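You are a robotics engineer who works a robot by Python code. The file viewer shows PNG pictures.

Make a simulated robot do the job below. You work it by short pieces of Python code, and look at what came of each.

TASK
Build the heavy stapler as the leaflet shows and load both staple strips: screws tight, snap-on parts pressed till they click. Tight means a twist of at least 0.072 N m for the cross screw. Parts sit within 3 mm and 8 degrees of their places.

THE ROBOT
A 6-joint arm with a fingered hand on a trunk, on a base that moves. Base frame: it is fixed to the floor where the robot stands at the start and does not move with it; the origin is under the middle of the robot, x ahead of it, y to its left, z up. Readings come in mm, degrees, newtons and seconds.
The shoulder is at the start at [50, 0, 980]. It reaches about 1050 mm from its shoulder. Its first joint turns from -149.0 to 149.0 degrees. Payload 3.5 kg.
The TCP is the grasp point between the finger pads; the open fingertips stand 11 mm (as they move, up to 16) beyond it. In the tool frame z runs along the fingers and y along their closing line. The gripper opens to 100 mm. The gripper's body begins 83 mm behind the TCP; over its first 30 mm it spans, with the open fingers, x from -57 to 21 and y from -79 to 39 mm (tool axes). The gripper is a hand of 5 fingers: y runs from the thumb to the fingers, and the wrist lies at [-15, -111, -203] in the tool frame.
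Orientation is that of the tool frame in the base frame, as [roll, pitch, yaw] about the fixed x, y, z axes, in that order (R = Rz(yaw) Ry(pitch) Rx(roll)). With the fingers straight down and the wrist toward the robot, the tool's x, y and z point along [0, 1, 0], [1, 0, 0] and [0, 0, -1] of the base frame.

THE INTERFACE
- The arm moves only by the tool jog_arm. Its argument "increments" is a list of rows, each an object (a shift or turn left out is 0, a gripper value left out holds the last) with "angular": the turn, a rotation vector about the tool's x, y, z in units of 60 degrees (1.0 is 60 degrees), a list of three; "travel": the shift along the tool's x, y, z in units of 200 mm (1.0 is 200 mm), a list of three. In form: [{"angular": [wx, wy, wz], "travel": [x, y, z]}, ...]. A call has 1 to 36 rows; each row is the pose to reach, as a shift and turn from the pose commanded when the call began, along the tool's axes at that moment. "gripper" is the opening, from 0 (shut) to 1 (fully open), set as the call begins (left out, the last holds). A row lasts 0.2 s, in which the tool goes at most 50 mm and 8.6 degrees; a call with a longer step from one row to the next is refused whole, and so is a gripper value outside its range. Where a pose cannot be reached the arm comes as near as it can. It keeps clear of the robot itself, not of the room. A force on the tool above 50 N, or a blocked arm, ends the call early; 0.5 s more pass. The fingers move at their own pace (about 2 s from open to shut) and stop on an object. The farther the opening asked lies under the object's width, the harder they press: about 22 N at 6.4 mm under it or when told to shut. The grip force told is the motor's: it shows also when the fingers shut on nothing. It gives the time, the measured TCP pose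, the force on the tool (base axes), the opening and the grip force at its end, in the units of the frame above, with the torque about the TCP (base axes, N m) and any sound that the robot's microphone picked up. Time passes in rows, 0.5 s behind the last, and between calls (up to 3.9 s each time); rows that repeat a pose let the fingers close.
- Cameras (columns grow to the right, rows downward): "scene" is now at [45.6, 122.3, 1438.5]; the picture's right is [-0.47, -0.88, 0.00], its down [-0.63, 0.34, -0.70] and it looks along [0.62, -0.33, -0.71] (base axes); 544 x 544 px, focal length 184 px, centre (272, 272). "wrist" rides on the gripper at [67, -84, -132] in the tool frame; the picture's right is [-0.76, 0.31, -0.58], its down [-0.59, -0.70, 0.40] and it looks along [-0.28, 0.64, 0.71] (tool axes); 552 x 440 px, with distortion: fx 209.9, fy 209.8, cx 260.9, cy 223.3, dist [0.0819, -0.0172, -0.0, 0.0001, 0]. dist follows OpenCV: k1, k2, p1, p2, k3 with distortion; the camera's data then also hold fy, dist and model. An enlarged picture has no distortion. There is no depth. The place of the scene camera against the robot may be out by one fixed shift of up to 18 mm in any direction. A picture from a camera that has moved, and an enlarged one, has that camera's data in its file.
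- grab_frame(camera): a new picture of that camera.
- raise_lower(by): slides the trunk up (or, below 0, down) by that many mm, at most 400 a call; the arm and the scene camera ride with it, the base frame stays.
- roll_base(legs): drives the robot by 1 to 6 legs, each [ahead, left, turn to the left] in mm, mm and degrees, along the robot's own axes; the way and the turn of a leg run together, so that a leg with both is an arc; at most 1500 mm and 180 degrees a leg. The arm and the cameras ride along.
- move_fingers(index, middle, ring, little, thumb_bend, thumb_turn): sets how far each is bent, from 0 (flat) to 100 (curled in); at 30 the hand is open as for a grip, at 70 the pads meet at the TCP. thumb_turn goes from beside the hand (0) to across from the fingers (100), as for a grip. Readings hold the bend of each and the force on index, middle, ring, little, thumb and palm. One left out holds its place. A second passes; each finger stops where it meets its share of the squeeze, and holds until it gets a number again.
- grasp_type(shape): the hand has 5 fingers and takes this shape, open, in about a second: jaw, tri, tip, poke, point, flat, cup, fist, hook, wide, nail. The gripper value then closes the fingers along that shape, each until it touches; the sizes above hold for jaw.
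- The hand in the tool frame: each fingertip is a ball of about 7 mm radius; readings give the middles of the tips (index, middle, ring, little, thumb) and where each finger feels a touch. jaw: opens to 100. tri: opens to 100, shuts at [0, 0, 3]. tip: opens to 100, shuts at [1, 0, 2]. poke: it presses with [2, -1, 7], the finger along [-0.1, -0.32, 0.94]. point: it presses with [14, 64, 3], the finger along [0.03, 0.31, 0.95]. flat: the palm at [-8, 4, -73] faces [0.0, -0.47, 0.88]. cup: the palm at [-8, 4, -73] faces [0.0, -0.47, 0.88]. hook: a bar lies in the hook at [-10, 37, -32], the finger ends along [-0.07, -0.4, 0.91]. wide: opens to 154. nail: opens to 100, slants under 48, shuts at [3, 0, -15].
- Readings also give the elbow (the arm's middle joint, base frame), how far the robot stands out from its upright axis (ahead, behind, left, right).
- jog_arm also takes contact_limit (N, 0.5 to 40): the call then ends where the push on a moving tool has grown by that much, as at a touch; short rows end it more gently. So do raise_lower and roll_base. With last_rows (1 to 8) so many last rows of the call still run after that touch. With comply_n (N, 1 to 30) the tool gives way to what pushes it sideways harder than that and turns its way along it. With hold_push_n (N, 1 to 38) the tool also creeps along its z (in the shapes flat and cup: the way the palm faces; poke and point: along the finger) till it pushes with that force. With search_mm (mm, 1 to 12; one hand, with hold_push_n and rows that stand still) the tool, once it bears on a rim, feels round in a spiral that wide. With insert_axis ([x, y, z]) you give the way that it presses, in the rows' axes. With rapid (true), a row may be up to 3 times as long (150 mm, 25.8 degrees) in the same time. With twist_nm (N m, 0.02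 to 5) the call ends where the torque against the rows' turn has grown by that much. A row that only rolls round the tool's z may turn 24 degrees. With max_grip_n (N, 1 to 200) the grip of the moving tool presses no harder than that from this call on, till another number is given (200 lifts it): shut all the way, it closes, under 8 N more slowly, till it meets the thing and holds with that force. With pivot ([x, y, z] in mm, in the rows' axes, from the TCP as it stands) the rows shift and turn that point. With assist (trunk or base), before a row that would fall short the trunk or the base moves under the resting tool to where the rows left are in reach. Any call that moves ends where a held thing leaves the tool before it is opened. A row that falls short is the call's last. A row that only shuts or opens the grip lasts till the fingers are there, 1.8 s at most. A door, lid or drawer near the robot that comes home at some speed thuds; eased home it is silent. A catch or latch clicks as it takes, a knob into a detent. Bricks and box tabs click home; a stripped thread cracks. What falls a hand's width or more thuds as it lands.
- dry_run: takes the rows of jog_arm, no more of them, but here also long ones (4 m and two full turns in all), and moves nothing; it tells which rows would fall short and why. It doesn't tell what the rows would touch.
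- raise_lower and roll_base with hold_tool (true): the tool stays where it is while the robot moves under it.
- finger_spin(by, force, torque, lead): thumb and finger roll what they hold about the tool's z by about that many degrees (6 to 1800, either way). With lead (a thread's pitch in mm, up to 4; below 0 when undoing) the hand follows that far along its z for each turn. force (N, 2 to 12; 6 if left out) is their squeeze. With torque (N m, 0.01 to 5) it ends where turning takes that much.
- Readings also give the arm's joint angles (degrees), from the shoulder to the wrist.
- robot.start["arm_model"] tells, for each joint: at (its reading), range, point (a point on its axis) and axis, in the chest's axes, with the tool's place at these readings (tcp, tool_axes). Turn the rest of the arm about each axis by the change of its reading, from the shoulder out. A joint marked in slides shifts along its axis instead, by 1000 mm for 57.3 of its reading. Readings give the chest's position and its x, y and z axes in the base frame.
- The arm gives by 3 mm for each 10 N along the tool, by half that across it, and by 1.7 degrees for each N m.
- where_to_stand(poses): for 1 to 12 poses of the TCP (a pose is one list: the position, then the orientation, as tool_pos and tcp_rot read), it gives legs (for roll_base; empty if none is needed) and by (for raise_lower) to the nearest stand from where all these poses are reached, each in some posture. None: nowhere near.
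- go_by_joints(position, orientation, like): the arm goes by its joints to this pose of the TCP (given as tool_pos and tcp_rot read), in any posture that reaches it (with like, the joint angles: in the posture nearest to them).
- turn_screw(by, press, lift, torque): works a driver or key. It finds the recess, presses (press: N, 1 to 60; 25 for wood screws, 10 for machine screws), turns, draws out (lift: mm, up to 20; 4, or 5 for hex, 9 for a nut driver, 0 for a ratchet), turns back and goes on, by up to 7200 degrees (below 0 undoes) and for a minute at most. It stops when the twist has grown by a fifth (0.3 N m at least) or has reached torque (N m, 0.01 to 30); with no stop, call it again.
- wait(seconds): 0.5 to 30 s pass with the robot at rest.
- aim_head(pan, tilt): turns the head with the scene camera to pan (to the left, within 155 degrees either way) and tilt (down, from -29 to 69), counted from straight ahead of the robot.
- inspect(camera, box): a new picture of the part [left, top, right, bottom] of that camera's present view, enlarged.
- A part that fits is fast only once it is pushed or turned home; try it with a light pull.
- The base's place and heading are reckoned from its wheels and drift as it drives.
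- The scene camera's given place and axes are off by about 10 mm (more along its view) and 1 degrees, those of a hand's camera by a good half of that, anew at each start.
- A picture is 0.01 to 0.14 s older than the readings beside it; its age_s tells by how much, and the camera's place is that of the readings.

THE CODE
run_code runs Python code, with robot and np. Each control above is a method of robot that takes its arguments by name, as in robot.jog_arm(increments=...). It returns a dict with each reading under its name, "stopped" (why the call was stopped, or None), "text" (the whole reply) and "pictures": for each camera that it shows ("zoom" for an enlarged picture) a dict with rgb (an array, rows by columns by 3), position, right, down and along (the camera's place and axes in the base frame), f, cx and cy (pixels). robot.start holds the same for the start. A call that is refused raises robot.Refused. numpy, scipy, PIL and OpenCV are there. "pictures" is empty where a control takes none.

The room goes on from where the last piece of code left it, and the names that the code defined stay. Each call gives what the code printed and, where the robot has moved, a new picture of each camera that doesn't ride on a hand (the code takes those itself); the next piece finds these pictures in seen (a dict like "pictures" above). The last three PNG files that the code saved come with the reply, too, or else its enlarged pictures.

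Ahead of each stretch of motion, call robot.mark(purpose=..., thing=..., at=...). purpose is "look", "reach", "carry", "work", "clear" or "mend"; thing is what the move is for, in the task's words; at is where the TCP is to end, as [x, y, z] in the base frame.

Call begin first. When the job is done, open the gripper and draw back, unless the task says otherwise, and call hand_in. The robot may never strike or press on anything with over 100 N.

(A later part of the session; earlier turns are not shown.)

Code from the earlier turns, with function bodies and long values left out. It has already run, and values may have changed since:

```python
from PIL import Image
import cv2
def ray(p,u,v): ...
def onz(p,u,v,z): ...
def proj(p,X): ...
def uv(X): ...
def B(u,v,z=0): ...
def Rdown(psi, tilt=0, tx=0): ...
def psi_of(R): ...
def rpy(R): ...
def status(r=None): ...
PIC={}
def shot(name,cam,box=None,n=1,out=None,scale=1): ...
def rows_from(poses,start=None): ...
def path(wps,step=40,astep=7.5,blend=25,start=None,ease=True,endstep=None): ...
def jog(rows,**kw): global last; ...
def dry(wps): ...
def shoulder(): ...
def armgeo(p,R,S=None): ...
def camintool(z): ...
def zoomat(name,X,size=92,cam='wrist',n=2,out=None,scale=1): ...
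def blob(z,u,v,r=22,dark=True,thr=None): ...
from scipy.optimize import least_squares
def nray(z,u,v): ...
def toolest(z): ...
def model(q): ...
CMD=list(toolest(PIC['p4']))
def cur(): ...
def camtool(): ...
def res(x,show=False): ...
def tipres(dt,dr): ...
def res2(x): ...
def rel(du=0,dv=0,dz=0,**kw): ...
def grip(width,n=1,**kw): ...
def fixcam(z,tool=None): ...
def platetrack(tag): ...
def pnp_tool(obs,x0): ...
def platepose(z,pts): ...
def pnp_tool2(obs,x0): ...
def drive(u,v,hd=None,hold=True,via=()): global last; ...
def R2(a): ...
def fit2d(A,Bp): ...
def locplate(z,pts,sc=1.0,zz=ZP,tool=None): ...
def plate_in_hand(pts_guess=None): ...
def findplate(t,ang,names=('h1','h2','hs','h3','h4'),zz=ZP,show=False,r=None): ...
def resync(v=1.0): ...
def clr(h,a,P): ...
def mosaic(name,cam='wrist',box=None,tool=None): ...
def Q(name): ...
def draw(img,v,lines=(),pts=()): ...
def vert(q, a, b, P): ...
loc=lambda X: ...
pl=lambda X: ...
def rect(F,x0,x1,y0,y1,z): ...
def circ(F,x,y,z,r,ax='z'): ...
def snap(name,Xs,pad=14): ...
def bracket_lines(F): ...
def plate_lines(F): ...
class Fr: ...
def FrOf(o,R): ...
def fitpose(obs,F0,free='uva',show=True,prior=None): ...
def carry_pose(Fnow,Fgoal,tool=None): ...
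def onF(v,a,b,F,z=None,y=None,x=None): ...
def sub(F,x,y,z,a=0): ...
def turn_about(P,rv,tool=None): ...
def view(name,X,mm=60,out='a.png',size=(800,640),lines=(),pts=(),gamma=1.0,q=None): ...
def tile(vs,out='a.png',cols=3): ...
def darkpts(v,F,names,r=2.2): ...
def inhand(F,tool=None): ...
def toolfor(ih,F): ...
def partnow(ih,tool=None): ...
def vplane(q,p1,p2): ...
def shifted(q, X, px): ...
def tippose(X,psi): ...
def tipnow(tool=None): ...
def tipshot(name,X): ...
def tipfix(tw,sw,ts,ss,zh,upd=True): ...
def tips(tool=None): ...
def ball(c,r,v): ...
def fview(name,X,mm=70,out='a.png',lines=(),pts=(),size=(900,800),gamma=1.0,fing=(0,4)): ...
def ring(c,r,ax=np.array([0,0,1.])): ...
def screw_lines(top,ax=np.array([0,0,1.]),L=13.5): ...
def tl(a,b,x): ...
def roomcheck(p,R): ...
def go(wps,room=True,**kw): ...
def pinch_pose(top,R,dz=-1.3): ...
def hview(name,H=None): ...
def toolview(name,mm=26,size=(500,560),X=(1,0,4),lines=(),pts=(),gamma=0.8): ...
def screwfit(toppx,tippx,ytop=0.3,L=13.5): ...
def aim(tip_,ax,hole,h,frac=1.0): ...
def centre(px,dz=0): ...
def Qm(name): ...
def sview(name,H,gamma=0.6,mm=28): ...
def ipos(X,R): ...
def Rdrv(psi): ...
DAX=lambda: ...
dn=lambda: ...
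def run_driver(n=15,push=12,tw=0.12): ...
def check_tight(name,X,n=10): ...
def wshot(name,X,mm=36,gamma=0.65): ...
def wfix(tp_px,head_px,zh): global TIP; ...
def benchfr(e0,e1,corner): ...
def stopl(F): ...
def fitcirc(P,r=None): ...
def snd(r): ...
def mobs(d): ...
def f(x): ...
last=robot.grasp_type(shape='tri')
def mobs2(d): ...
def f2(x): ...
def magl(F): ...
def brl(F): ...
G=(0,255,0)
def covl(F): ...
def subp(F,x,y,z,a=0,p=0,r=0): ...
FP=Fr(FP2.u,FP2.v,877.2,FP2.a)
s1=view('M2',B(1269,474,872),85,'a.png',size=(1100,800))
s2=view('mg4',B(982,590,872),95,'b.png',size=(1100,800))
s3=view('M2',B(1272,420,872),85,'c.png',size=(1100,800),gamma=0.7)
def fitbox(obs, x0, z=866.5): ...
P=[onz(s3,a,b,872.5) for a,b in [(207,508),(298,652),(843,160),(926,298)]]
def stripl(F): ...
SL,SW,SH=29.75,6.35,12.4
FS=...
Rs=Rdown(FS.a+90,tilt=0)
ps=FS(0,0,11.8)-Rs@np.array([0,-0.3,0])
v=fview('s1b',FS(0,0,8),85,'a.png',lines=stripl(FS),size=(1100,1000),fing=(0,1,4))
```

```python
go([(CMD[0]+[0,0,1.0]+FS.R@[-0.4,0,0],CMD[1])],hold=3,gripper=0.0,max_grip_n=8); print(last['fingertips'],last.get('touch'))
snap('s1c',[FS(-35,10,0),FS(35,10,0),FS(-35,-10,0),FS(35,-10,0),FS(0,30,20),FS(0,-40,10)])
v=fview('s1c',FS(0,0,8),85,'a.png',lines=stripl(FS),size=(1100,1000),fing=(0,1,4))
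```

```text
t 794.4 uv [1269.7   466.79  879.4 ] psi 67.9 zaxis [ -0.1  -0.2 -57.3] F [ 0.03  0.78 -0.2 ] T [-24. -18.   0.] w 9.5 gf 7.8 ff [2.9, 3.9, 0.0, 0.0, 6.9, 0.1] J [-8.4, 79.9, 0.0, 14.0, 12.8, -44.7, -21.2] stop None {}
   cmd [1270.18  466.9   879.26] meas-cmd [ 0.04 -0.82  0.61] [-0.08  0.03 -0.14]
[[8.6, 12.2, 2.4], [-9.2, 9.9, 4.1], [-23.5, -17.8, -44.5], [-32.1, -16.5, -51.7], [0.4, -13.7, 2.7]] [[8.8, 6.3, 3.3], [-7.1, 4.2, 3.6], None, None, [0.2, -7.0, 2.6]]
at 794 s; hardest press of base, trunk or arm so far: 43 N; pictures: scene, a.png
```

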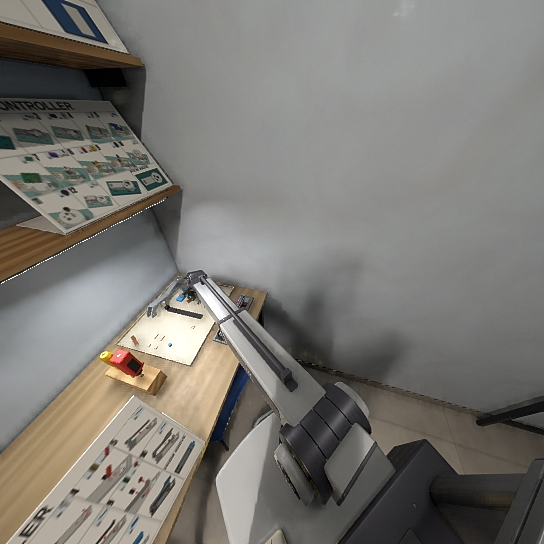

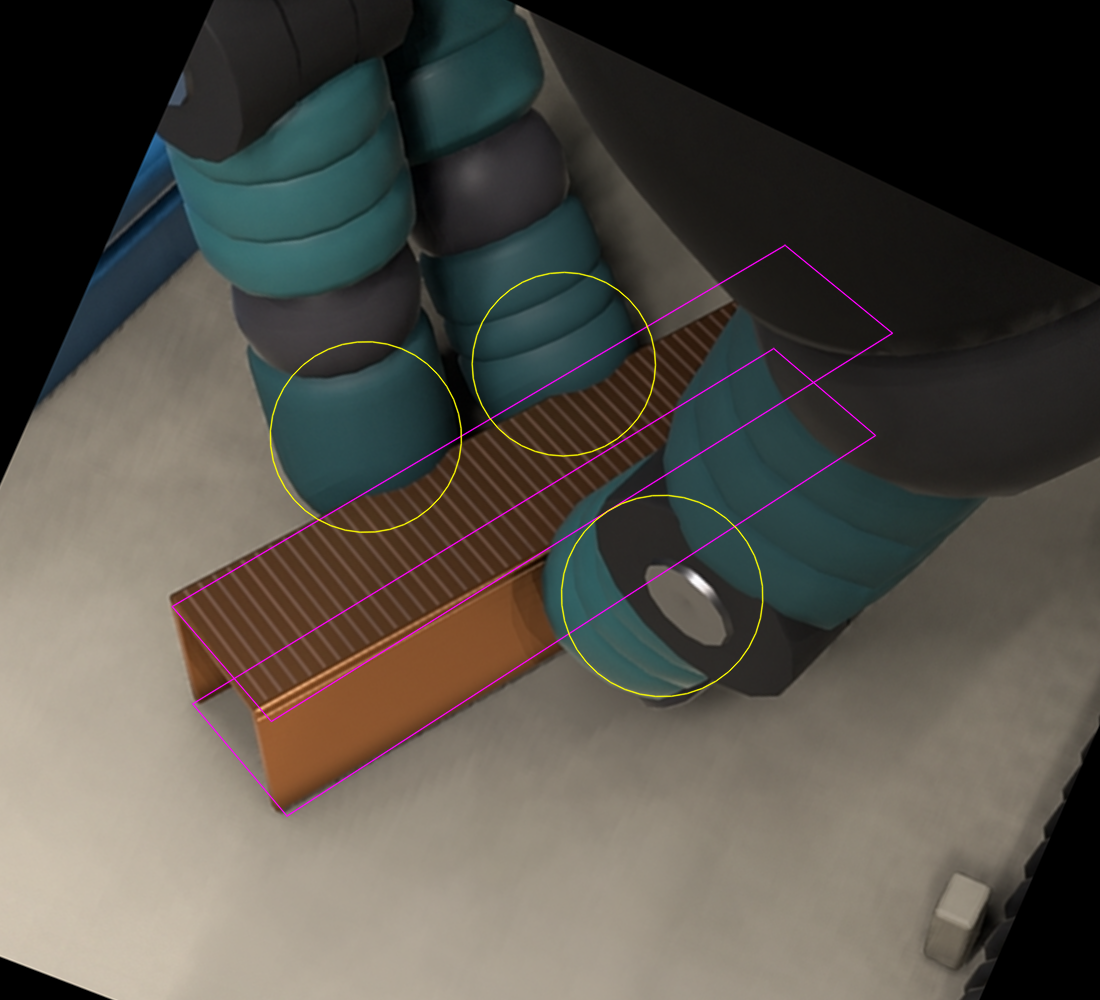

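```python
def fitpl(pts,lns,F0,free='uva',prior=None,show=True):
    def mk(x):
        F=Fr(F0.u,F0.v,F0.z,F0.a,F0.p,F0.r)
        for k_,xx in zip(free,x): setattr(F,k_,getattr(F,k_)+xx)
        return F
    def f(x):
        F=mk(x); r=[]
        for v_,P,px in pts:
            X=F(*P); r+=list((proj(v_,X)[0]-px)*np.linalg.norm(X-v_['position'])/v_['f'])
        for v_,P0,P1,px in lns:
            A,Bq=F(*P0),F(*P1); o,d=ray(v_,*px); n=np.cross(d,Bq-A); r.append((A-o)@n/np.linalg.norm(n))
        if prior: r+=[0.15*x[free.index(k_)]/s_ for k_,s_ in prior.items()]
        return r
    o=least_squares(f,np.zeros(len(free))); F=mk(o.x); n=2*len(pts)
    if show: print(F,'res',np.linalg.norm(o.fun[:n].reshape(-1,2),axis=1).round(2),o.fun[n:n+len(lns)].round(2))
    return F
def sline(y,z): return ((-SL,y,z),(SL,y,z))
FS2=fitpl([(v,(-SL,SW,SH),(170,596)),(v,(-SL,-SW,SH),(255,714)),(v,(-SL,-SW,0),(276,813)),(v,(-SL,SW,0),(195,702))],[(v,*sline(SW,SH),(732,303)),(v,*sline(-SW,SH),(540,565)),(v,*sline(-SW,0),(555,660))],FS,'uvazpr',prior={'z':0.5,'p':1,'r':3})
IHs=inhand(FS2); print(IHs[0].round(2))
FMg=subp(FP,15.4,0,20.3,p=-0.3)
Fg=sub(FMg,200,0,19); pg,Rg=toolfor(IHs,Fg); print(uv(pg),psi_of(Rg))
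robot.mark(purpose='carry',thing='staple strip 1',at=[float(x) for x in pg-[0,0,12]])
p0=CMD[0].copy()
go([(p0+B(0,0,25),CMD[1]),(p0+B(3,-45,70),CMD[1]),(pg+B(-2,45,35),Rg),(pg,Rg)],step=38,blend=20)
Fn=partnow(IHs); snap('s1d',[FMg(90,0,0),FMg(250,0,25),FMg(200,40,50),FMg(200,-40,20),FP(290,-45,0),FP(120,-45,0)])
v=fview('s1d',FMg(195,0,18),110,'a.png',lines=stripl(Fn)+[(L,G) for L in magl(FMg)],size=(1200,1000),fing=(0,1,4),gamma=0.8)
v2=fview('s1d',FMg(125,0,10),80,'b.png',lines=[(L,G) for L in magl(FMg)],size=(1000,800),fing=(),gamma=0.8); print(last['fingertips'])
```

```text
Fr(1269.24,465.34,866.78,-25.78,p=-0.39,r=-2.18) res [0.2  0.14 0.14 0.18] [ 0.29 -0.3  -0.21]
[ 0.29 -1.77 12.49]
[1290.22  185.64  930.09] 91.02586988779522
t 797.0 uv [1291.58  185.04  930.1 ] psi 91.3 zaxis [  0.3   2.4 -57.2] F [-0.67 -0.77  0.2 ] T [ 0.  0. 10.] w 8.9 gf 8.3 ff [3.9, 3.6, 0.1, 0.0, 7.4, 0.0] J [15.4, 81.8, 0.0, 5.3, 37.6, -65.9, -73.0] stop None {}
   cmd [1290.74  185.28  930.2 ] meas-cmd [ 1.69 -1.17  0.35] [ 0.28 -0.3   0.19]
[[8.2, 10.9, 2.3], [-9.2, 9.9, 4.1], [-23.6, -18.7, -53.8], [-32.2, -17.4, -62.3], [0.4, -13.7, 2.7]]
at 797 s; hardest press of base, trunk or arm so far: 43 N; pictures: scene, a.png, b.png
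```

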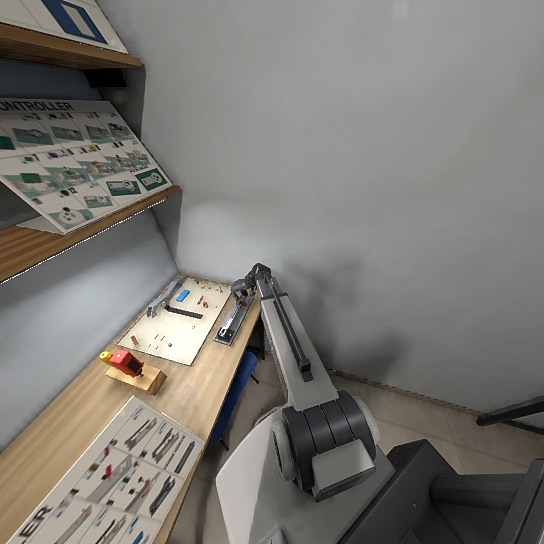

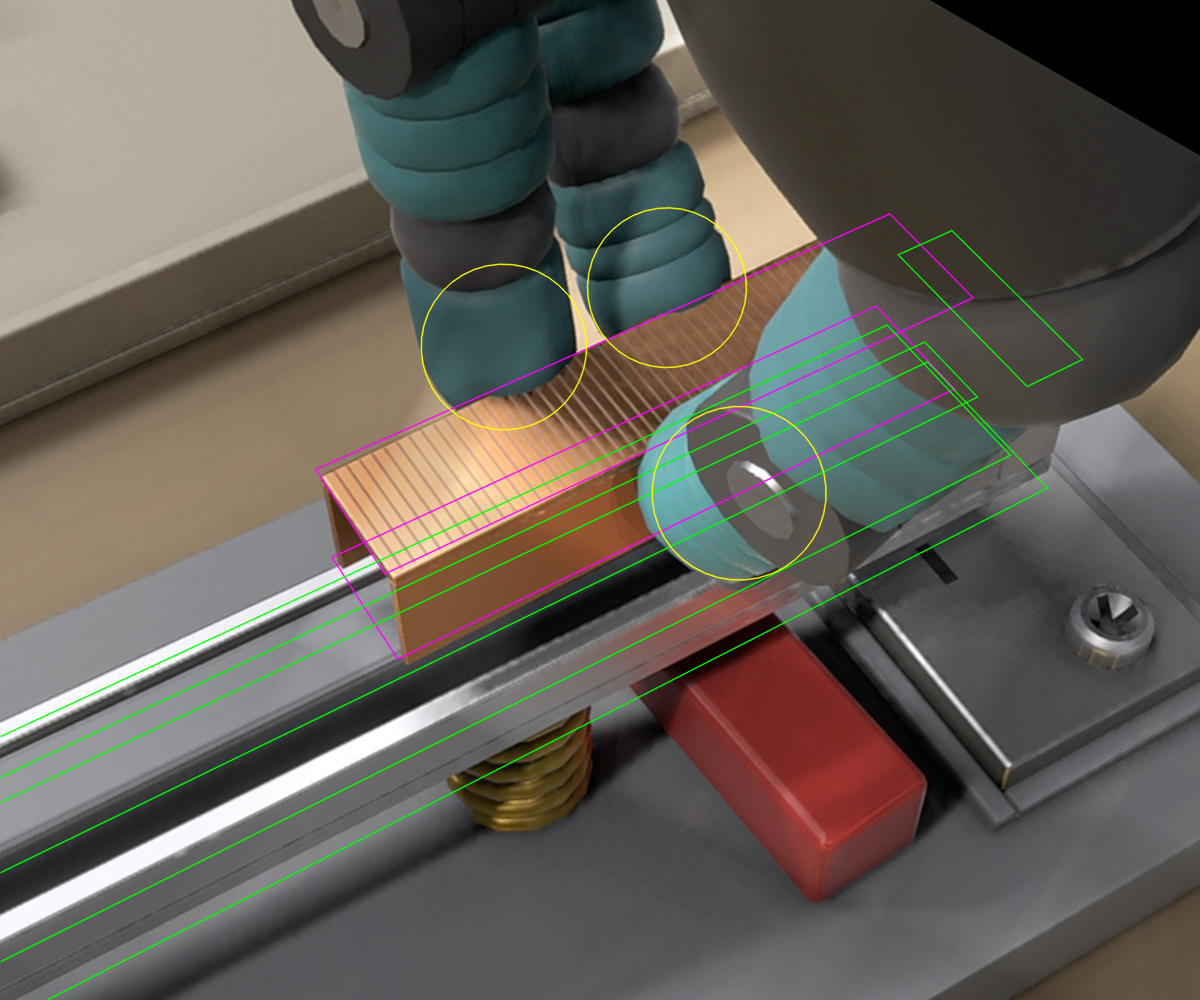

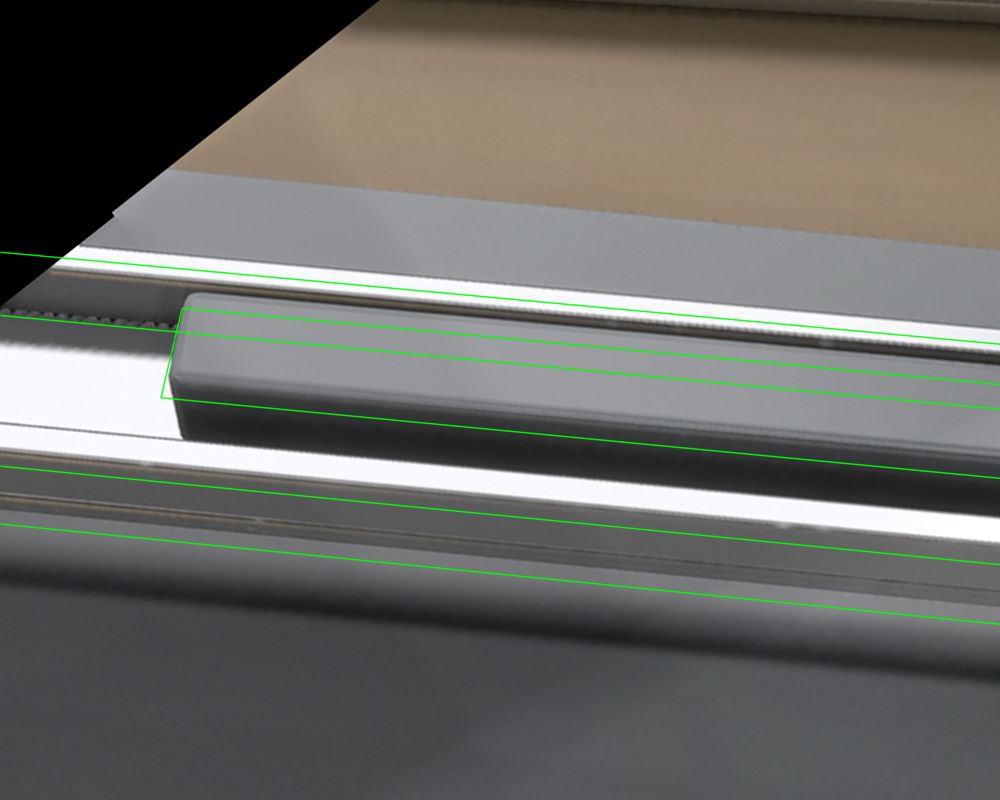

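```python
def prof(name,F,z,xs,y0=-14,y1=14,q=None,wid=2.0,thr=5,ax='y'):
    # edges across F's y on the plane z, at stations xs
    q=q or Q(name); ys=np.arange(y0,y1,0.05); out=[]
    for x in xs:
        P=np.array([[F(x+dx,y,z) if ax=='y' else F(y,x+dx,z) for y in ys] for dx in np.linspace(-wid,wid,9)]); uvp=proj(q,P.reshape(-1,3)).reshape(9,-1,2).astype(np.float32)-0.5
        I=cv2.remap(q['rgb'],uvp[...,0],uvp[...,1],cv2.INTER_CUBIC).astype(float).mean(0)
        g=np.gradient(cv2.GaussianBlur(I,(1,0),1,sigmaY=1.5),axis=0); gm=np.linalg.norm(g,axis=1); s=np.sign(g.sum(1))
        pk=[i for i in range(3,len(ys)-3) if gm[i]==gm[i-3:i+4].max() and gm[i]>thr*0.5]
        print('x',x,' '.join('%.2f(%+d)'%(ys[i],s[i]*gm[i]) for i in pk))
def topview(name,F,z,x0,x1,y0,y1,sc=12,out='a.png',gamma=0.8,lines=(),q=None,plane='z'):
    q=q or Q(name); X,Y=np.meshgrid(np.arange(x0,x1,1/sc)+.5/sc,np.arange(y1,y0,-1/sc)-.5/sc)
    P=F(0,0,0)+(np.stack([X,Y,0*X+z],-1) if plane=='z' else np.stack([X,0*X+z,Y],-1))@F.R.T
    uvp=proj(q,P.reshape(-1,3)).reshape(*X.shape,2).astype(np.float32)-0.5
    img=((cv2.remap(q['rgb'],uvp[...,0],uvp[...,1],cv2.INTER_CUBIC)/255.)**gamma*255).astype(np.uint8)
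    for x in range(int(np.ceil(x0)),int(x1)):
        a=int((x-x0)*sc); cv2.line(img,(a,0),(a,14 if x%5==0 else 6),(255,0,0),1)
        if x%10==0 or (sc>20 and x%5==0): cv2.putText(img,str(x),(a+2,26),0,0.45,(255,0,0),1)
    for y in range(int(np.ceil(y0)),int(y1)):
        b=int((y1-y)*sc); cv2.line(img,(0,b),(14 if y%5==0 else 6,b),(255,0,0),1)
        if y%5==0: cv2.putText(img,str(y),(16,b+4),0,0.45,(255,0,0),1)
    for L in lines:
        L=np.array(L,float); cv2.polylines(img,[np.round((np.c_[(L[:,0]-x0)*sc,(y1-L[:,1])*sc]-.5)*16).astype(np.int32)],False,(0,255,0),1,cv2.LINE_AA,4)
    if out: Image.fromarray(img).save(out)
    return img
print('wall plane'); prof('s1d',FMg,9.5,[95,120,150,165],-18,18)
print('plate plane'); prof('s1d',FP,0,[120,160,190,250],-48,-38); prof('s1d',FP,0,[120,160,180],38,48)
print('screw',onF(v,1113,612,FP,z=8.4),'stop',onF(v,823,848,FP,z=11.5),onF(v,928,777,FP,z=11.5),'anvil',onF(v,1005,773,FP,z=4.8))
FS2=fitpl([(v,(-SL,SW,SH),(320,476)),(v,(-SL,-SW,SH),(394,577)),(v,(-SL,-SW,0),(406,665)),(v,(-SL,SW,0),(341,567))],[(v,*sline(SW,SH),(812,242)),(v,*sline(-SW,SH),(635,459)),(v,*sline(-SW,0),(640,551))],Fn,'uvazpr',prior={'z':0.5,'p':1,'r':2})
print([FMg.inv(FS2(x,0,0)).round(2) for x in (-SL,0,SL)])
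topview('s1d',FMg,9.5,90,190,-25,25,sc=12);
```

```text
wall plane
x 95 -14.15(-13) -13.30(+7) -12.80(+15) -12.55(-11) -9.40(+8) -8.85(+21) -8.55(+36) -6.45(-40) -6.20(+43) 1.25(-19) 4.60(-4) 8.60(+8) 9.15(+22) 9.50(+31) 11.60(-43)
x 120 -14.10(-13) -13.20(+3) -12.95(-5) -12.70(+7) -12.45(-3) -9.30(+3) -8.45(+37) -6.30(-54) -1.35(+5) -0.75(+10) 0.05(+6) 7.55(-4) 8.10(-28) 8.50(+8) 9.20(+27) 9.55(+29) 11.65(-40)
x 150 -14.00(-14) -12.85(-4) -12.60(+7) -8.40(+35) -6.25(-52) -1.20(+6) -0.60(+13) -0.15(-3) 0.15(+8) 7.60(-3) 8.15(-26) 8.50(+6) 9.60(+32) 11.70(-40)
x 165 -14.00(-10) -12.80(-5) -12.50(+7) -8.35(+39) -6.20(-53) -1.15(+6) -0.85(-3) -0.50(+14) -0.15(-4) 0.25(+8) 8.20(-24) 8.55(+4) 9.60(+37) 11.70(-40)
plate plane
x 120 -46.85(-3) -46.45(+6) -42.50(+23)
x 160 -47.05(-2) -46.65(+5) -42.65(+21)
x 190 -47.20(-2) -46.80(+5) -42.80(+20)
x 250 -47.00(+4) -43.15(+7)
x 120 44.00(-5)
x 160 43.75(-4)
x 180 43.70(-4)
screw [262.07 -20.09   8.4 ] stop [218.12 -28.7   11.5 ] [231.5  -27.55  11.5 ] anvil [241.69 -28.47   4.8 ]
Fr(1290.69,183.29,918.06,-1.49,p=-0.70,r=-1.46) res [0.12 0.1  0.22 0.13] [ 0.24 -0.1  -0.35]
[array([171.03,  -1.68,  19.3 ]), array([200.77,  -0.99,  19.51]), array([230.52,  -0.3 ,  19.72])]
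at 797 s; hardest press of base, trunk or arm so far: 43 N; pictures: a.png
```

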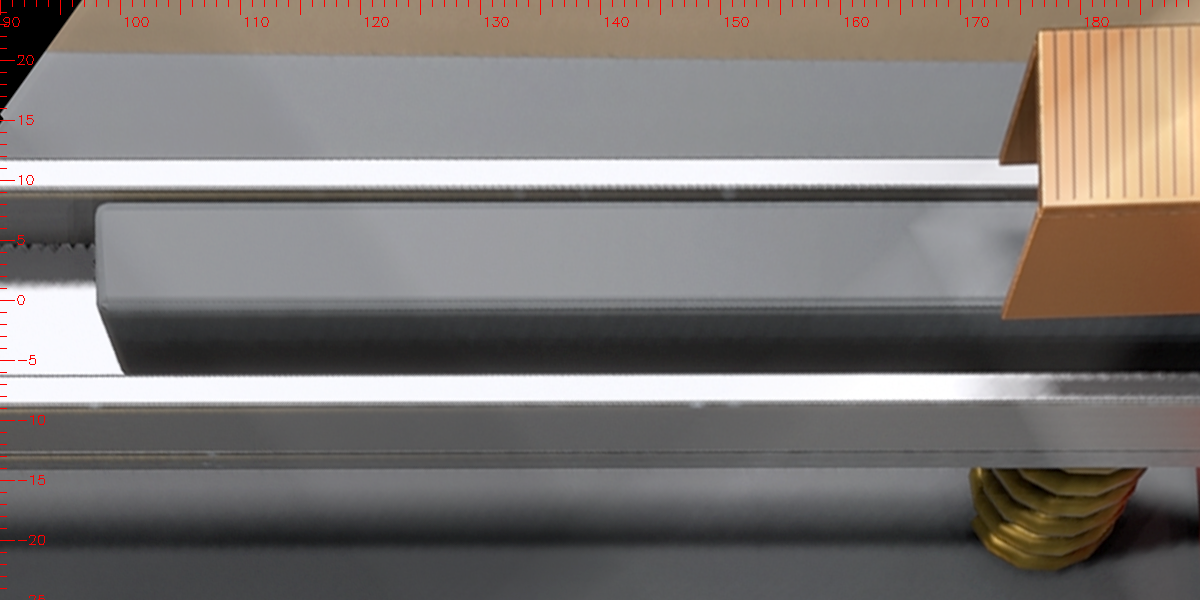

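```python
FMg=subp(FP,15.4,0.8,20.3,a=0.15,p=-0.5)
g=carry_pose(FS2,sub(FMg,203.0,0,14.0)); IHs=inhand(FS2)
go([g],step=4)
Fn=partnow(IHs); snap('s1e',[FMg(130,0,0),FMg(250,0,25),FMg(200,40,50),FMg(200,-40,20),FP(290,-45,0),FP(150,-45,0)])
v=fview('s1e',FMg(185,0,16),60,'a.png',lines=stripl(Fn),size=(1200,1000),fing=(),gamma=0.8)
print('wall plane'); prof('s1e',FMg,9.5,[140,155,168],-16,14); prof('s1e',FP,0,[160,190,250],-48,-38); prof('s1e',FP,0,[160,180],38,48); print(FMg.inv(Fn(0,0,0)))
```

```text
t 798.0 uv [1295.39  185.85  925.6 ] psi 90.0 zaxis [ -0.    3.7 -57.2] F [ 0.28 -0.04  0.  ] T [-14.   2. -40.] w 8.9 gf 8.5 ff [3.9, 3.5, 0.0, 0.0, 7.4, 0.1] J [15.7, 81.1, 0.0, 5.3, 39.2, -64.6, -73.2] stop None {}
   cmd [1293.52  186.87  925.46] meas-cmd [ 1.6  -1.2   0.04] [0.07 0.01 0.17]
wall plane
x 140 -15.35(+13) -15.10(-10) -11.30(+22) -11.00(+30) -8.85(-53) -3.80(+6) -3.20(+13) -2.75(-3) -2.45(+8) 5.00(-4) 5.55(-29) 5.90(+4) 6.55(+28) 6.90(+29) 8.95(-40)
x 155 -15.30(+11) -10.95(+34) -8.85(-55) -3.80(+6) -3.15(+14) -2.75(-4) -2.40(+9) 4.95(-3) 5.50(-28) 5.90(+4) 6.55(+25) 6.85(+32) 8.95(-39)
x 168 -15.30(+7) -10.95(+39) -8.85(-53) -3.80(+6) -3.45(-3) -3.10(+13) -2.75(-4) -2.40(+8) 5.50(-26) 6.85(+34) 8.90(-40)
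x 160 -47.85(-3) -47.50(+5) -43.45(+20)
x 190 -47.85(-2) -47.60(+6) -43.55(+20)
x 250 -47.70(+5) -43.75(+10)
x 160 42.65(-5)
x 180 42.60(-4)
[203.42  -0.28  14.01]
at 798 s; hardest press of base, trunk or arm so far: 43 N; pictures: scene, a.png
```

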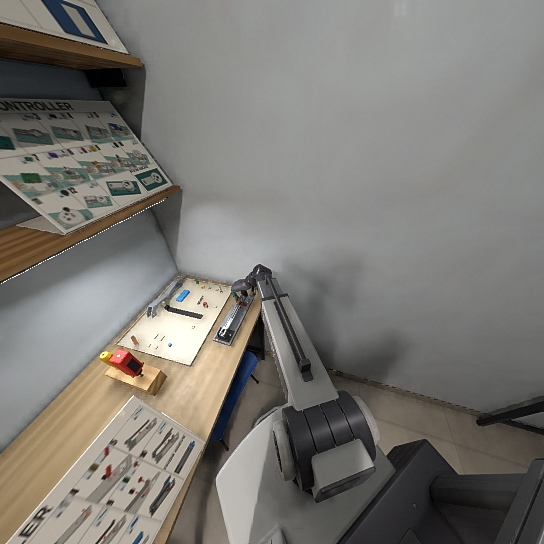

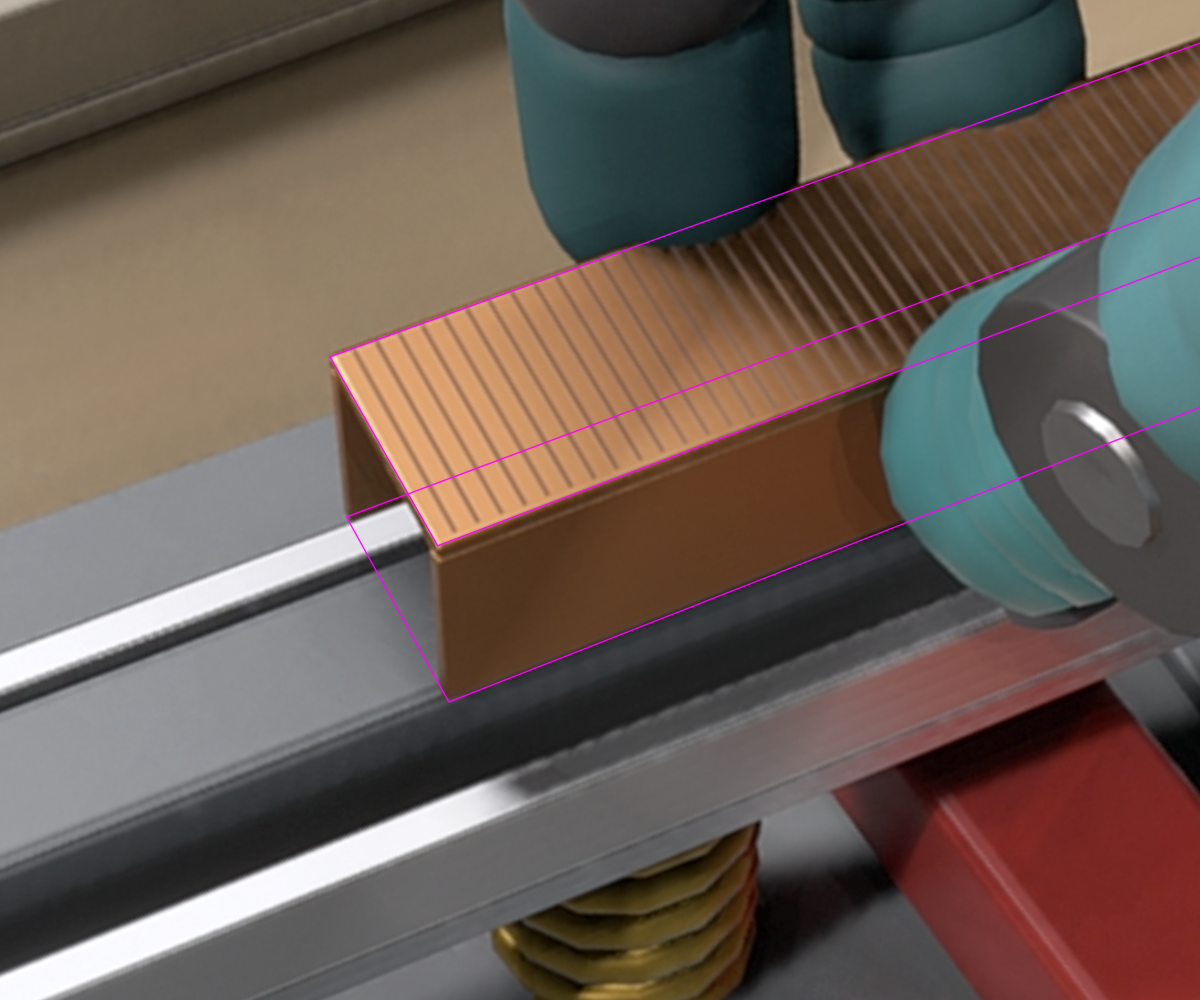

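```python
p1=CMD[0]+FMg.R@[0,-0.45,-1.0]; p2=CMD[0]+FMg.R@[0,-0.45,-7.0]
go([(p1,CMD[1]),(p2,CMD[1])],step=2,blend=0,contact_limit=1.8); print(last['fingertips'],last.get('touch'))
Fn=partnow(IHs); snap('s1f',[FMg(130,0,0),FMg(250,0,25),FMg(200,40,50),FMg(200,-40,20),FP(290,-45,0),FP(150,-45,0)])
v=fview('s1f',FMg(195,0,12),90,'a.png',lines=stripl(Fn),size=(1200,1000),fing=(),gamma=0.8)
print('wall plane'); prof('s1f',FMg,9.5,[140,165],-16,14); print(FMg.inv(Fn(0,0,0)))
zs=zoomat('s1s',FMg(220,0,10),size=90,cam='scene',out='b.png',scale=2)
```

```text
t 799.1 uv [1294.52  187.45  925.4 ] psi 90.0 zaxis [ -0.    3.7 -57.2] F [-0.17  0.38 -1.3 ] T [ -2. -14. -10.] w 8.9 gf 8.2 ff [3.9, 3.7, 0.0, 0.0, 7.7, 0.0] J [15.7, 80.9, 0.0, 5.4, 39.2, -64.5, -73.3] stop stopped in row 3: the force on the tool changed by as much as was asked; the commanded pose now lies on the row's line, as far along as the tool got {}
   cmd [1295.06  187.09  925.43] meas-cmd [0. 0. 0.] [0. 0. 0.]
[[8.2, 10.9, 2.3], [-9.2, 9.9, 4.1], [-23.6, -18.7, -53.8], [-32.2, -17.4, -62.3], [0.0, -13.5, 2.7]] [[8.6, 6.1, 2.3], [-7.5, 3.9, 3.4], None, None, [0.4, -6.5, 2.3]]
wall plane
x 140 -15.55(-14) -14.15(+17) -13.90(-14) -10.00(+24) -9.70(+27) -7.50(-56) -2.40(+7) -1.80(+15) -1.30(-4) -1.00(+9) 6.50(-4) 7.05(-32) 8.05(+32) 8.35(+24) 10.50(-38)
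x 165 -15.55(-11) -14.10(+9) -13.85(-5) -9.65(+37) -7.50(-58) -2.35(+7) -2.05(-4) -1.70(+15) -1.30(-5) -0.95(+9) 6.50(-2) 7.00(-29) 7.40(+5) 8.05(+27) 8.35(+31) 10.50(-41)
[204.94   0.02  13.95]
at 799 s; hardest press of base, trunk or arm so far: 43 N; pictures: scene, a.png, b.png
```

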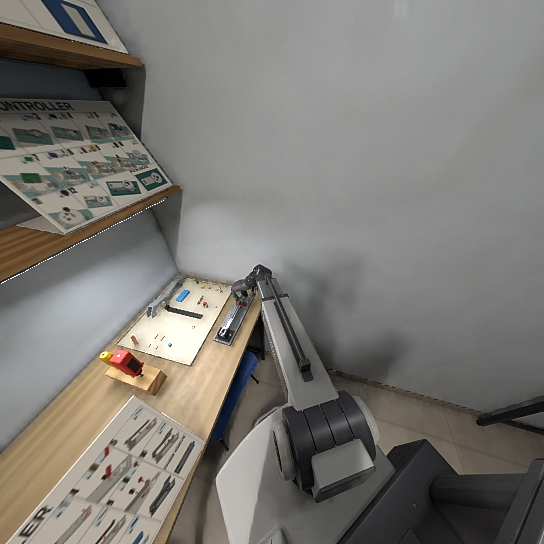

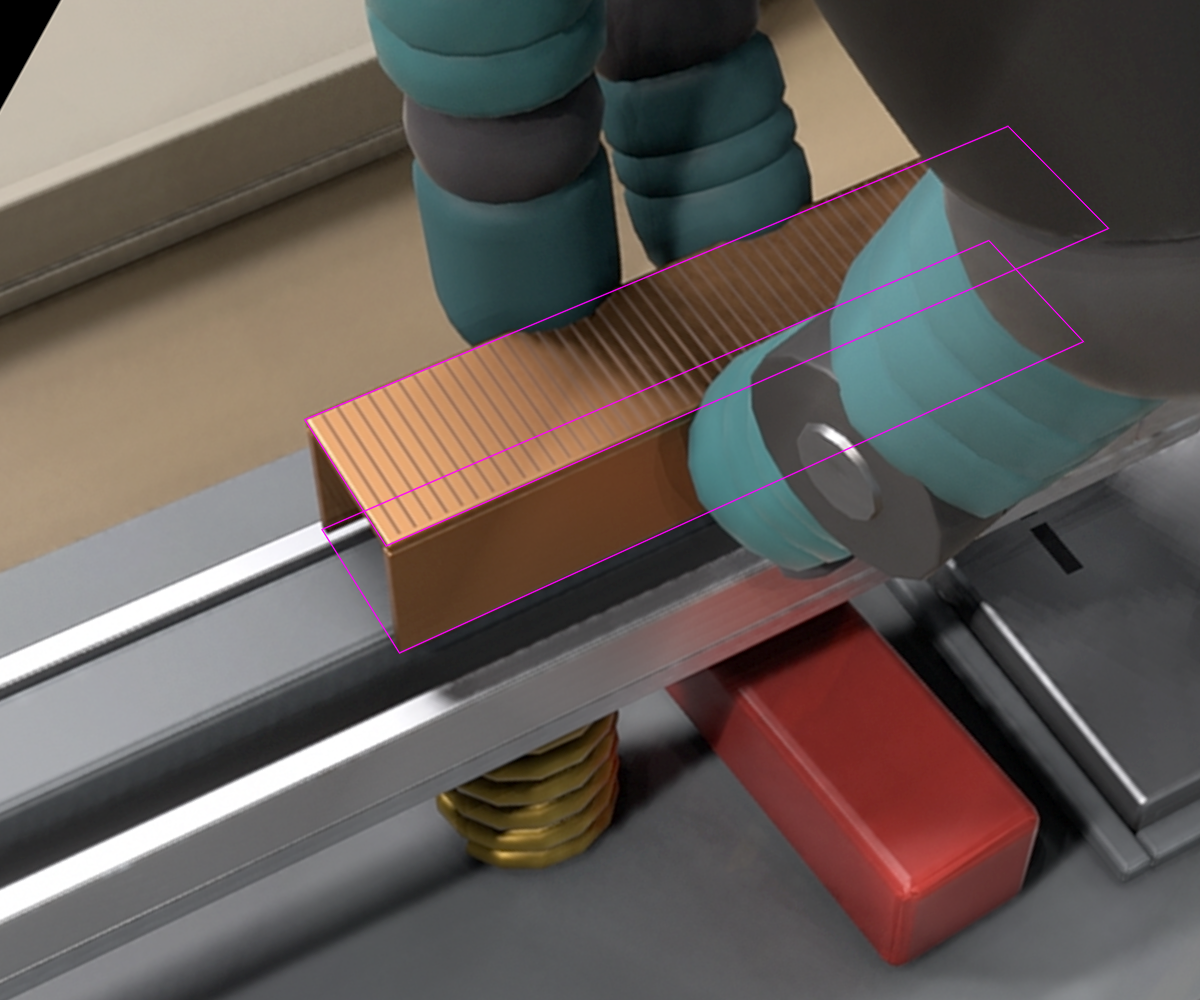

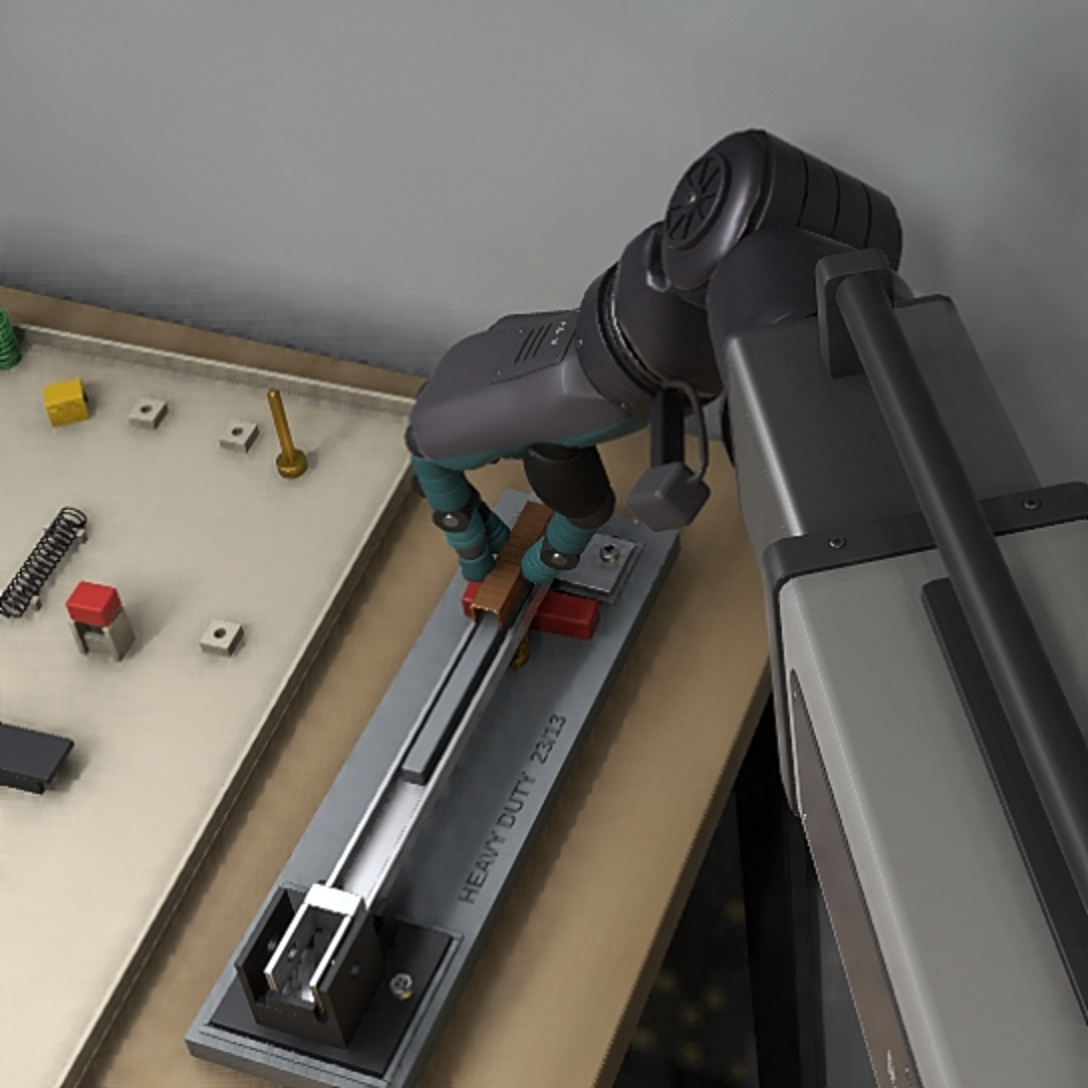

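```python
print(onF(v,398,653,FMg,z=9.5),onF(v,322,529,FMg,z=9.5),onF(v,700,514,FMg,z=9.5))
ve=view('s1e',FMg(185,0,16),60,None,size=(1200,1000)); print(onF(ve,446,702,FMg,z=9.5),onF(ve,347,518,FMg,z=9.5),onF(ve,895,526,FMg,z=9.5))
for n in ('s1e','s1f'):
    prof(n,FP,0,[160],-48,-38); prof(n,FP,0,[160],38,48)
    w=view(n,FP(262,-21,6),24,None,size=(400,400)); 
ws=[view(n,FMg(178,-2,13),26,None,size=(640,640),gamma=0.7) for n in ('s1e','s1f')]; tile(ws,'a.png',2)
for n in ('s1e','s1f'):
    z=PIC[n]; print(uv(z['tool'][0]),uv(z['tcp'][0]),uv(toolest(z)[0]))
```

```text
[176.22  -3.36   9.5 ] [176.32   9.74   9.5 ] [201.89  -3.21   9.5 ]
[174.67  -3.6    9.5 ] [174.79   9.37   9.5 ] [200.23  -3.59   9.5 ]
x 160 -47.85(-3) -47.50(+5) -43.45(+20)
x 160 42.65(-5)
x 160 -47.15(-3) -46.75(+6) -42.65(+23)
x 160 44.35(-5)
[1293.52  186.87  925.46] [1295.39  185.85  925.6 ] [1294.72  185.98  925.49]
[1295.06  187.09  925.43] [1294.52  187.45  925.4 ] [1295.06  187.09  925.43]
at 799 s; hardest press of base, trunk or arm so far: 43 N; pictures: a.png
```

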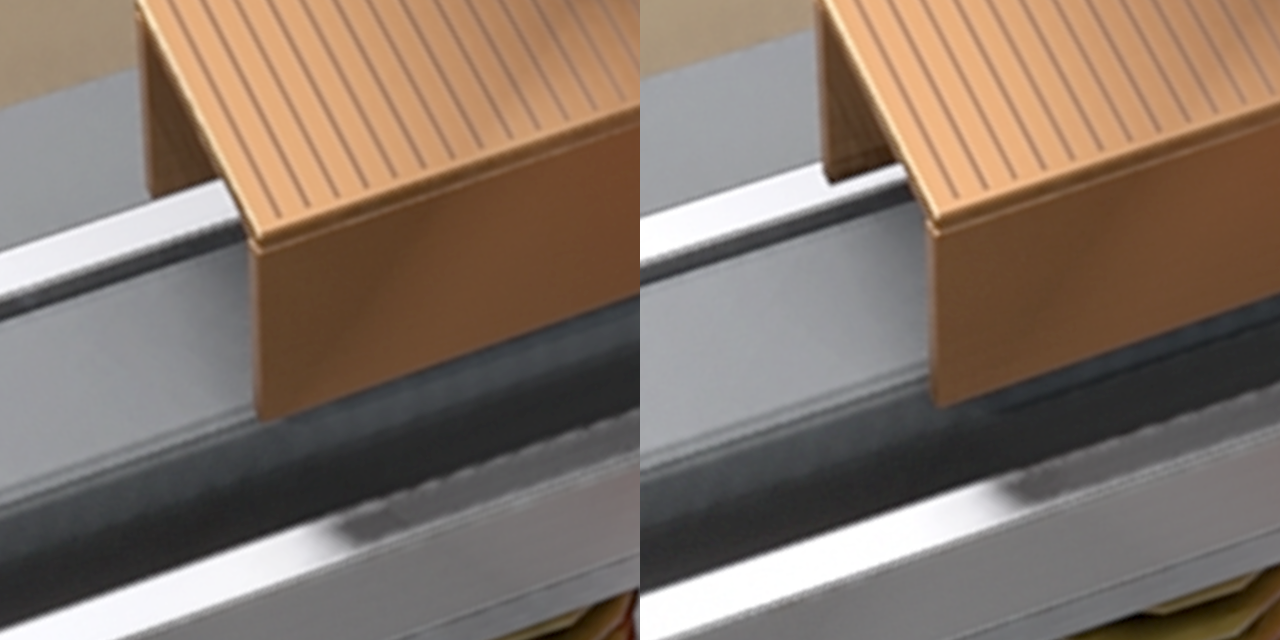

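```python
p2=CMD[0]+FMg.R@[0,-0.6,-5.5]; p1=CMD[0]+FMg.R@[0,-0.6,-0.8]
go([(p1,CMD[1]),(p2,CMD[1])],step=2,blend=0,contact_limit=3.0,upd=False); print(last['fingertips'],last.get('touch'))
Fn=partnow(IHs); snap('s1g',[FMg(130,0,0),FMg(250,0,25),FMg(200,40,50),FMg(200,-40,20),FP(290,-45,0),FP(150,-45,0)])
v=fview('s1g',FMg(195,0,12),90,'a.png',lines=stripl(Fn),size=(1200,1000),fing=(),gamma=0.8)
print('wall plane'); prof('s1g',FMg,9.5,[140,165],-16,14); print(FMg.inv(Fn(0,0,0))); prof('s1g',FP,0,[160],-48,-38); prof('s1g',FP,0,[160],38,48)
```

```text
t 800.6 uv [1293.39  185.81  919.5 ] psi 90.0 zaxis [ -0.    3.7 -57.2] F [ 0.61 -0.29  0.5 ] T [-11. -34.  10.] w 8.9 gf 7.8 ff [3.8, 3.8, 0.0, 0.1, 7.6, 0.0] J [15.8, 80.3, 0.0, 5.4, 39.4, -64.1, -73.9] stop None {}
   cmd [1295.08  186.49  919.93] meas-cmd [-0.76 -0.89 -0.47] [ 0.02 -0.02  0.12]
[[8.2, 10.9, 2.3], [-9.2, 9.9, 4.1], [-23.6, -18.7, -53.8], [-32.2, -17.4, -62.3], [0.0, -13.5, 2.7]] [[9.0, 6.3, 3.4], [-8.4, 6.0, 4.0], None, None, [-0.4, -7.0, 2.5]]
wall plane
x 140 -15.20(-13) -14.55(-2) -14.10(+3) -13.70(+9) -13.45(-10) -9.85(+2) -9.30(+21) -9.00(+28) -6.80(-56) -1.60(+6) -1.00(+14) -0.50(-4) -0.20(+9) 7.35(-4) 7.90(-29) 8.80(+32) 9.10(+26) 11.25(-39)
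x 165 -15.20(-10) -13.85(-4) -13.60(+7) -9.00(+37) -6.85(-55) -1.55(+6) -0.90(+14) -0.50(-5) -0.15(+9) 7.85(-28) 9.10(+34) 11.20(-41)
[204.94  -0.58   8.45]
x 160 -46.90(-3) -46.50(+7) -42.20(+21)
x 160 45.00(-4)
at 801 s; hardest press of base, trunk or arm so far: 43 N; pictures: scene, a.png
```

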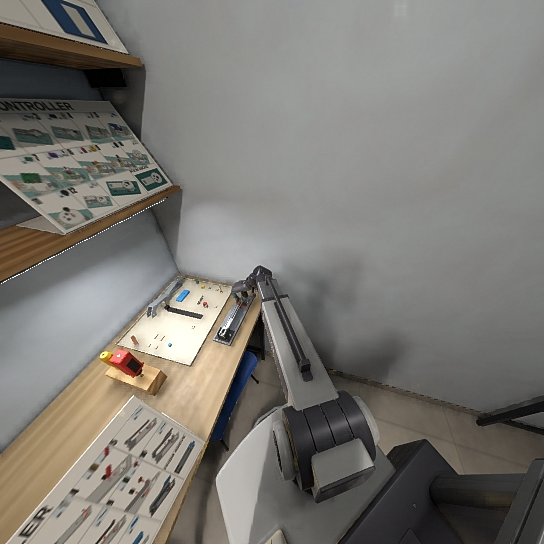

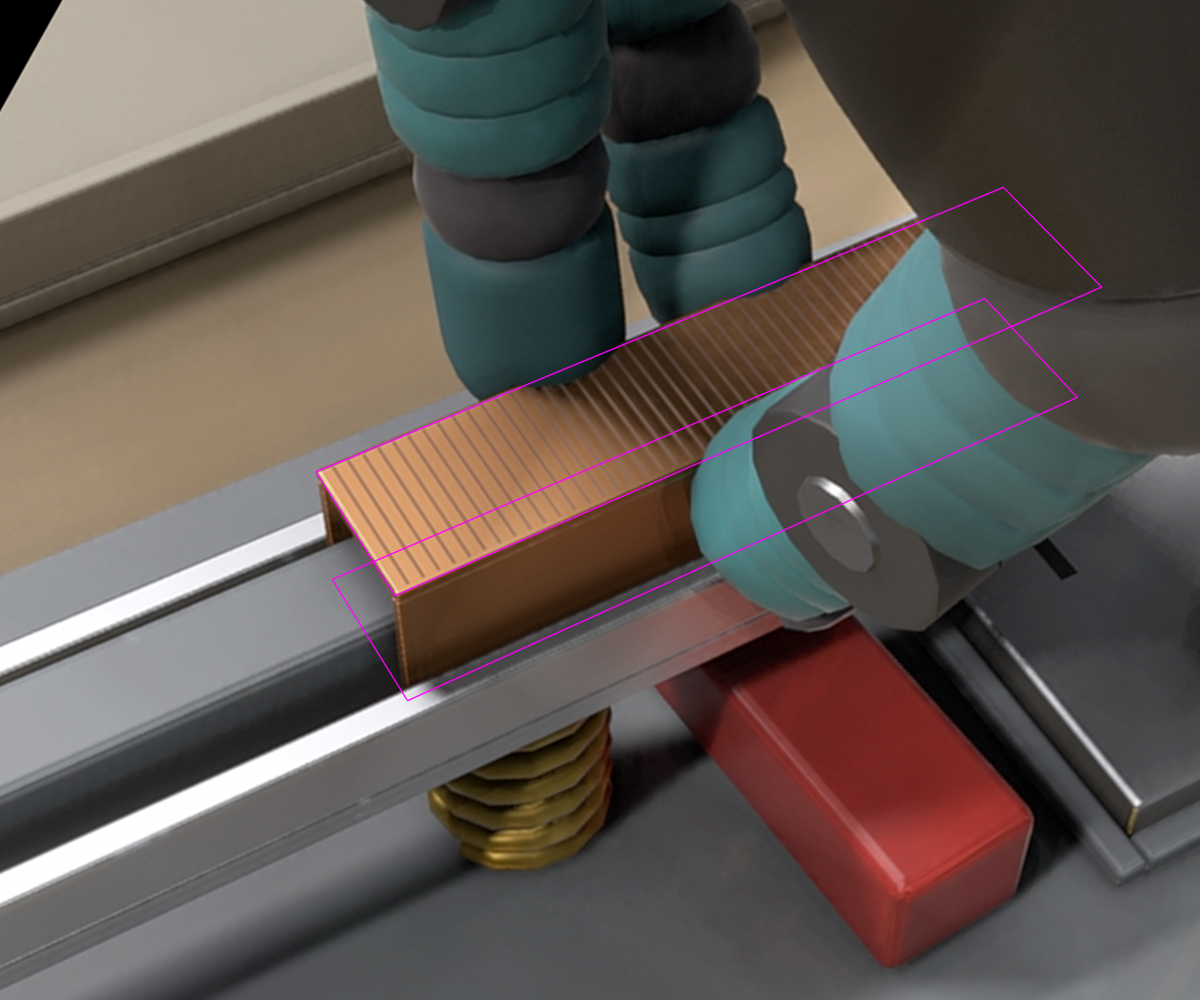

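```python
a_=onF(v,1136,806,FP,z=4.8+1.3); b_=onF(v,904,897,FP,z=11.5+1.3); print(a_,b_)
dx=((a_[0]-241.69)+(b_[0]-218.12))/2; xs=204.94-dx+0.2; print('offset',dx,'strip centre',xs,'front',xs+SL)
d=235.4-(xs+SL); print(d)
go([(CMD[0]+FMg.R@[d,0.3,-0.5],CMD[1])],step=2,contact_limit=2.5,upd=False)
robot.mark(purpose='clear',thing='staple strip 1',at=[float(x) for x in CMD[0]+[0,0,30]])
grip(26,2,max_grip_n=200); status()
snap('s1h',[FMg(130,0,0),FMg(250,0,25),FMg(200,40,50),FMg(200,-40,20),FP(290,-45,0),FP(150,-45,0)])
v=fview('s1h',FMg(195,0,12),90,'a.png',lines=stripl(sub(FMg,205.5+dx,1,2.4+1.3)),size=(1200,1000),fing=(),gamma=0.8)
```

```text
[244.04 -27.92   6.1 ] [219.98 -28.78  12.8 ]
offset 2.1049999999999898 strip centre 203.035 front 232.785
2.615000000000009
t 801.5 uv [1295.81  186.93  918.8 ] psi 90.0 zaxis [ -0.    3.7 -57.2] F [-0.34  0.11 -0.1 ] T [14. -2. 30.] w 8.9 gf 7.6 ff [3.8, 3.9, 0.1, 0.1, 7.7, 0.0] J [15.8, 80.4, 0.0, 5.5, 39.4, -64.2, -73.8] stop None {}
   cmd [1297.71  186.66  919.45] meas-cmd [-1.68 -0.4  -0.54] [ 0.04 -0.    0.08]
t 803.2 uv [1295.81  186.93  918.9 ] psi 90.0 zaxis [ -0.    3.7 -57.2] F [-0.91 -0.46 -0.6 ] T [-11.  30.  40.] w 24.7 gf 0.1 ff [0.1, 0.0, 0.0, 0.0, 0.0, 0.0] J [15.8, 80.4, 0.0, 5.5, 39.4, -64.2, -73.8] stop None {}
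at 803 s; hardest press of base, trunk or arm so far: 43 N; pictures: scene, a.png
```

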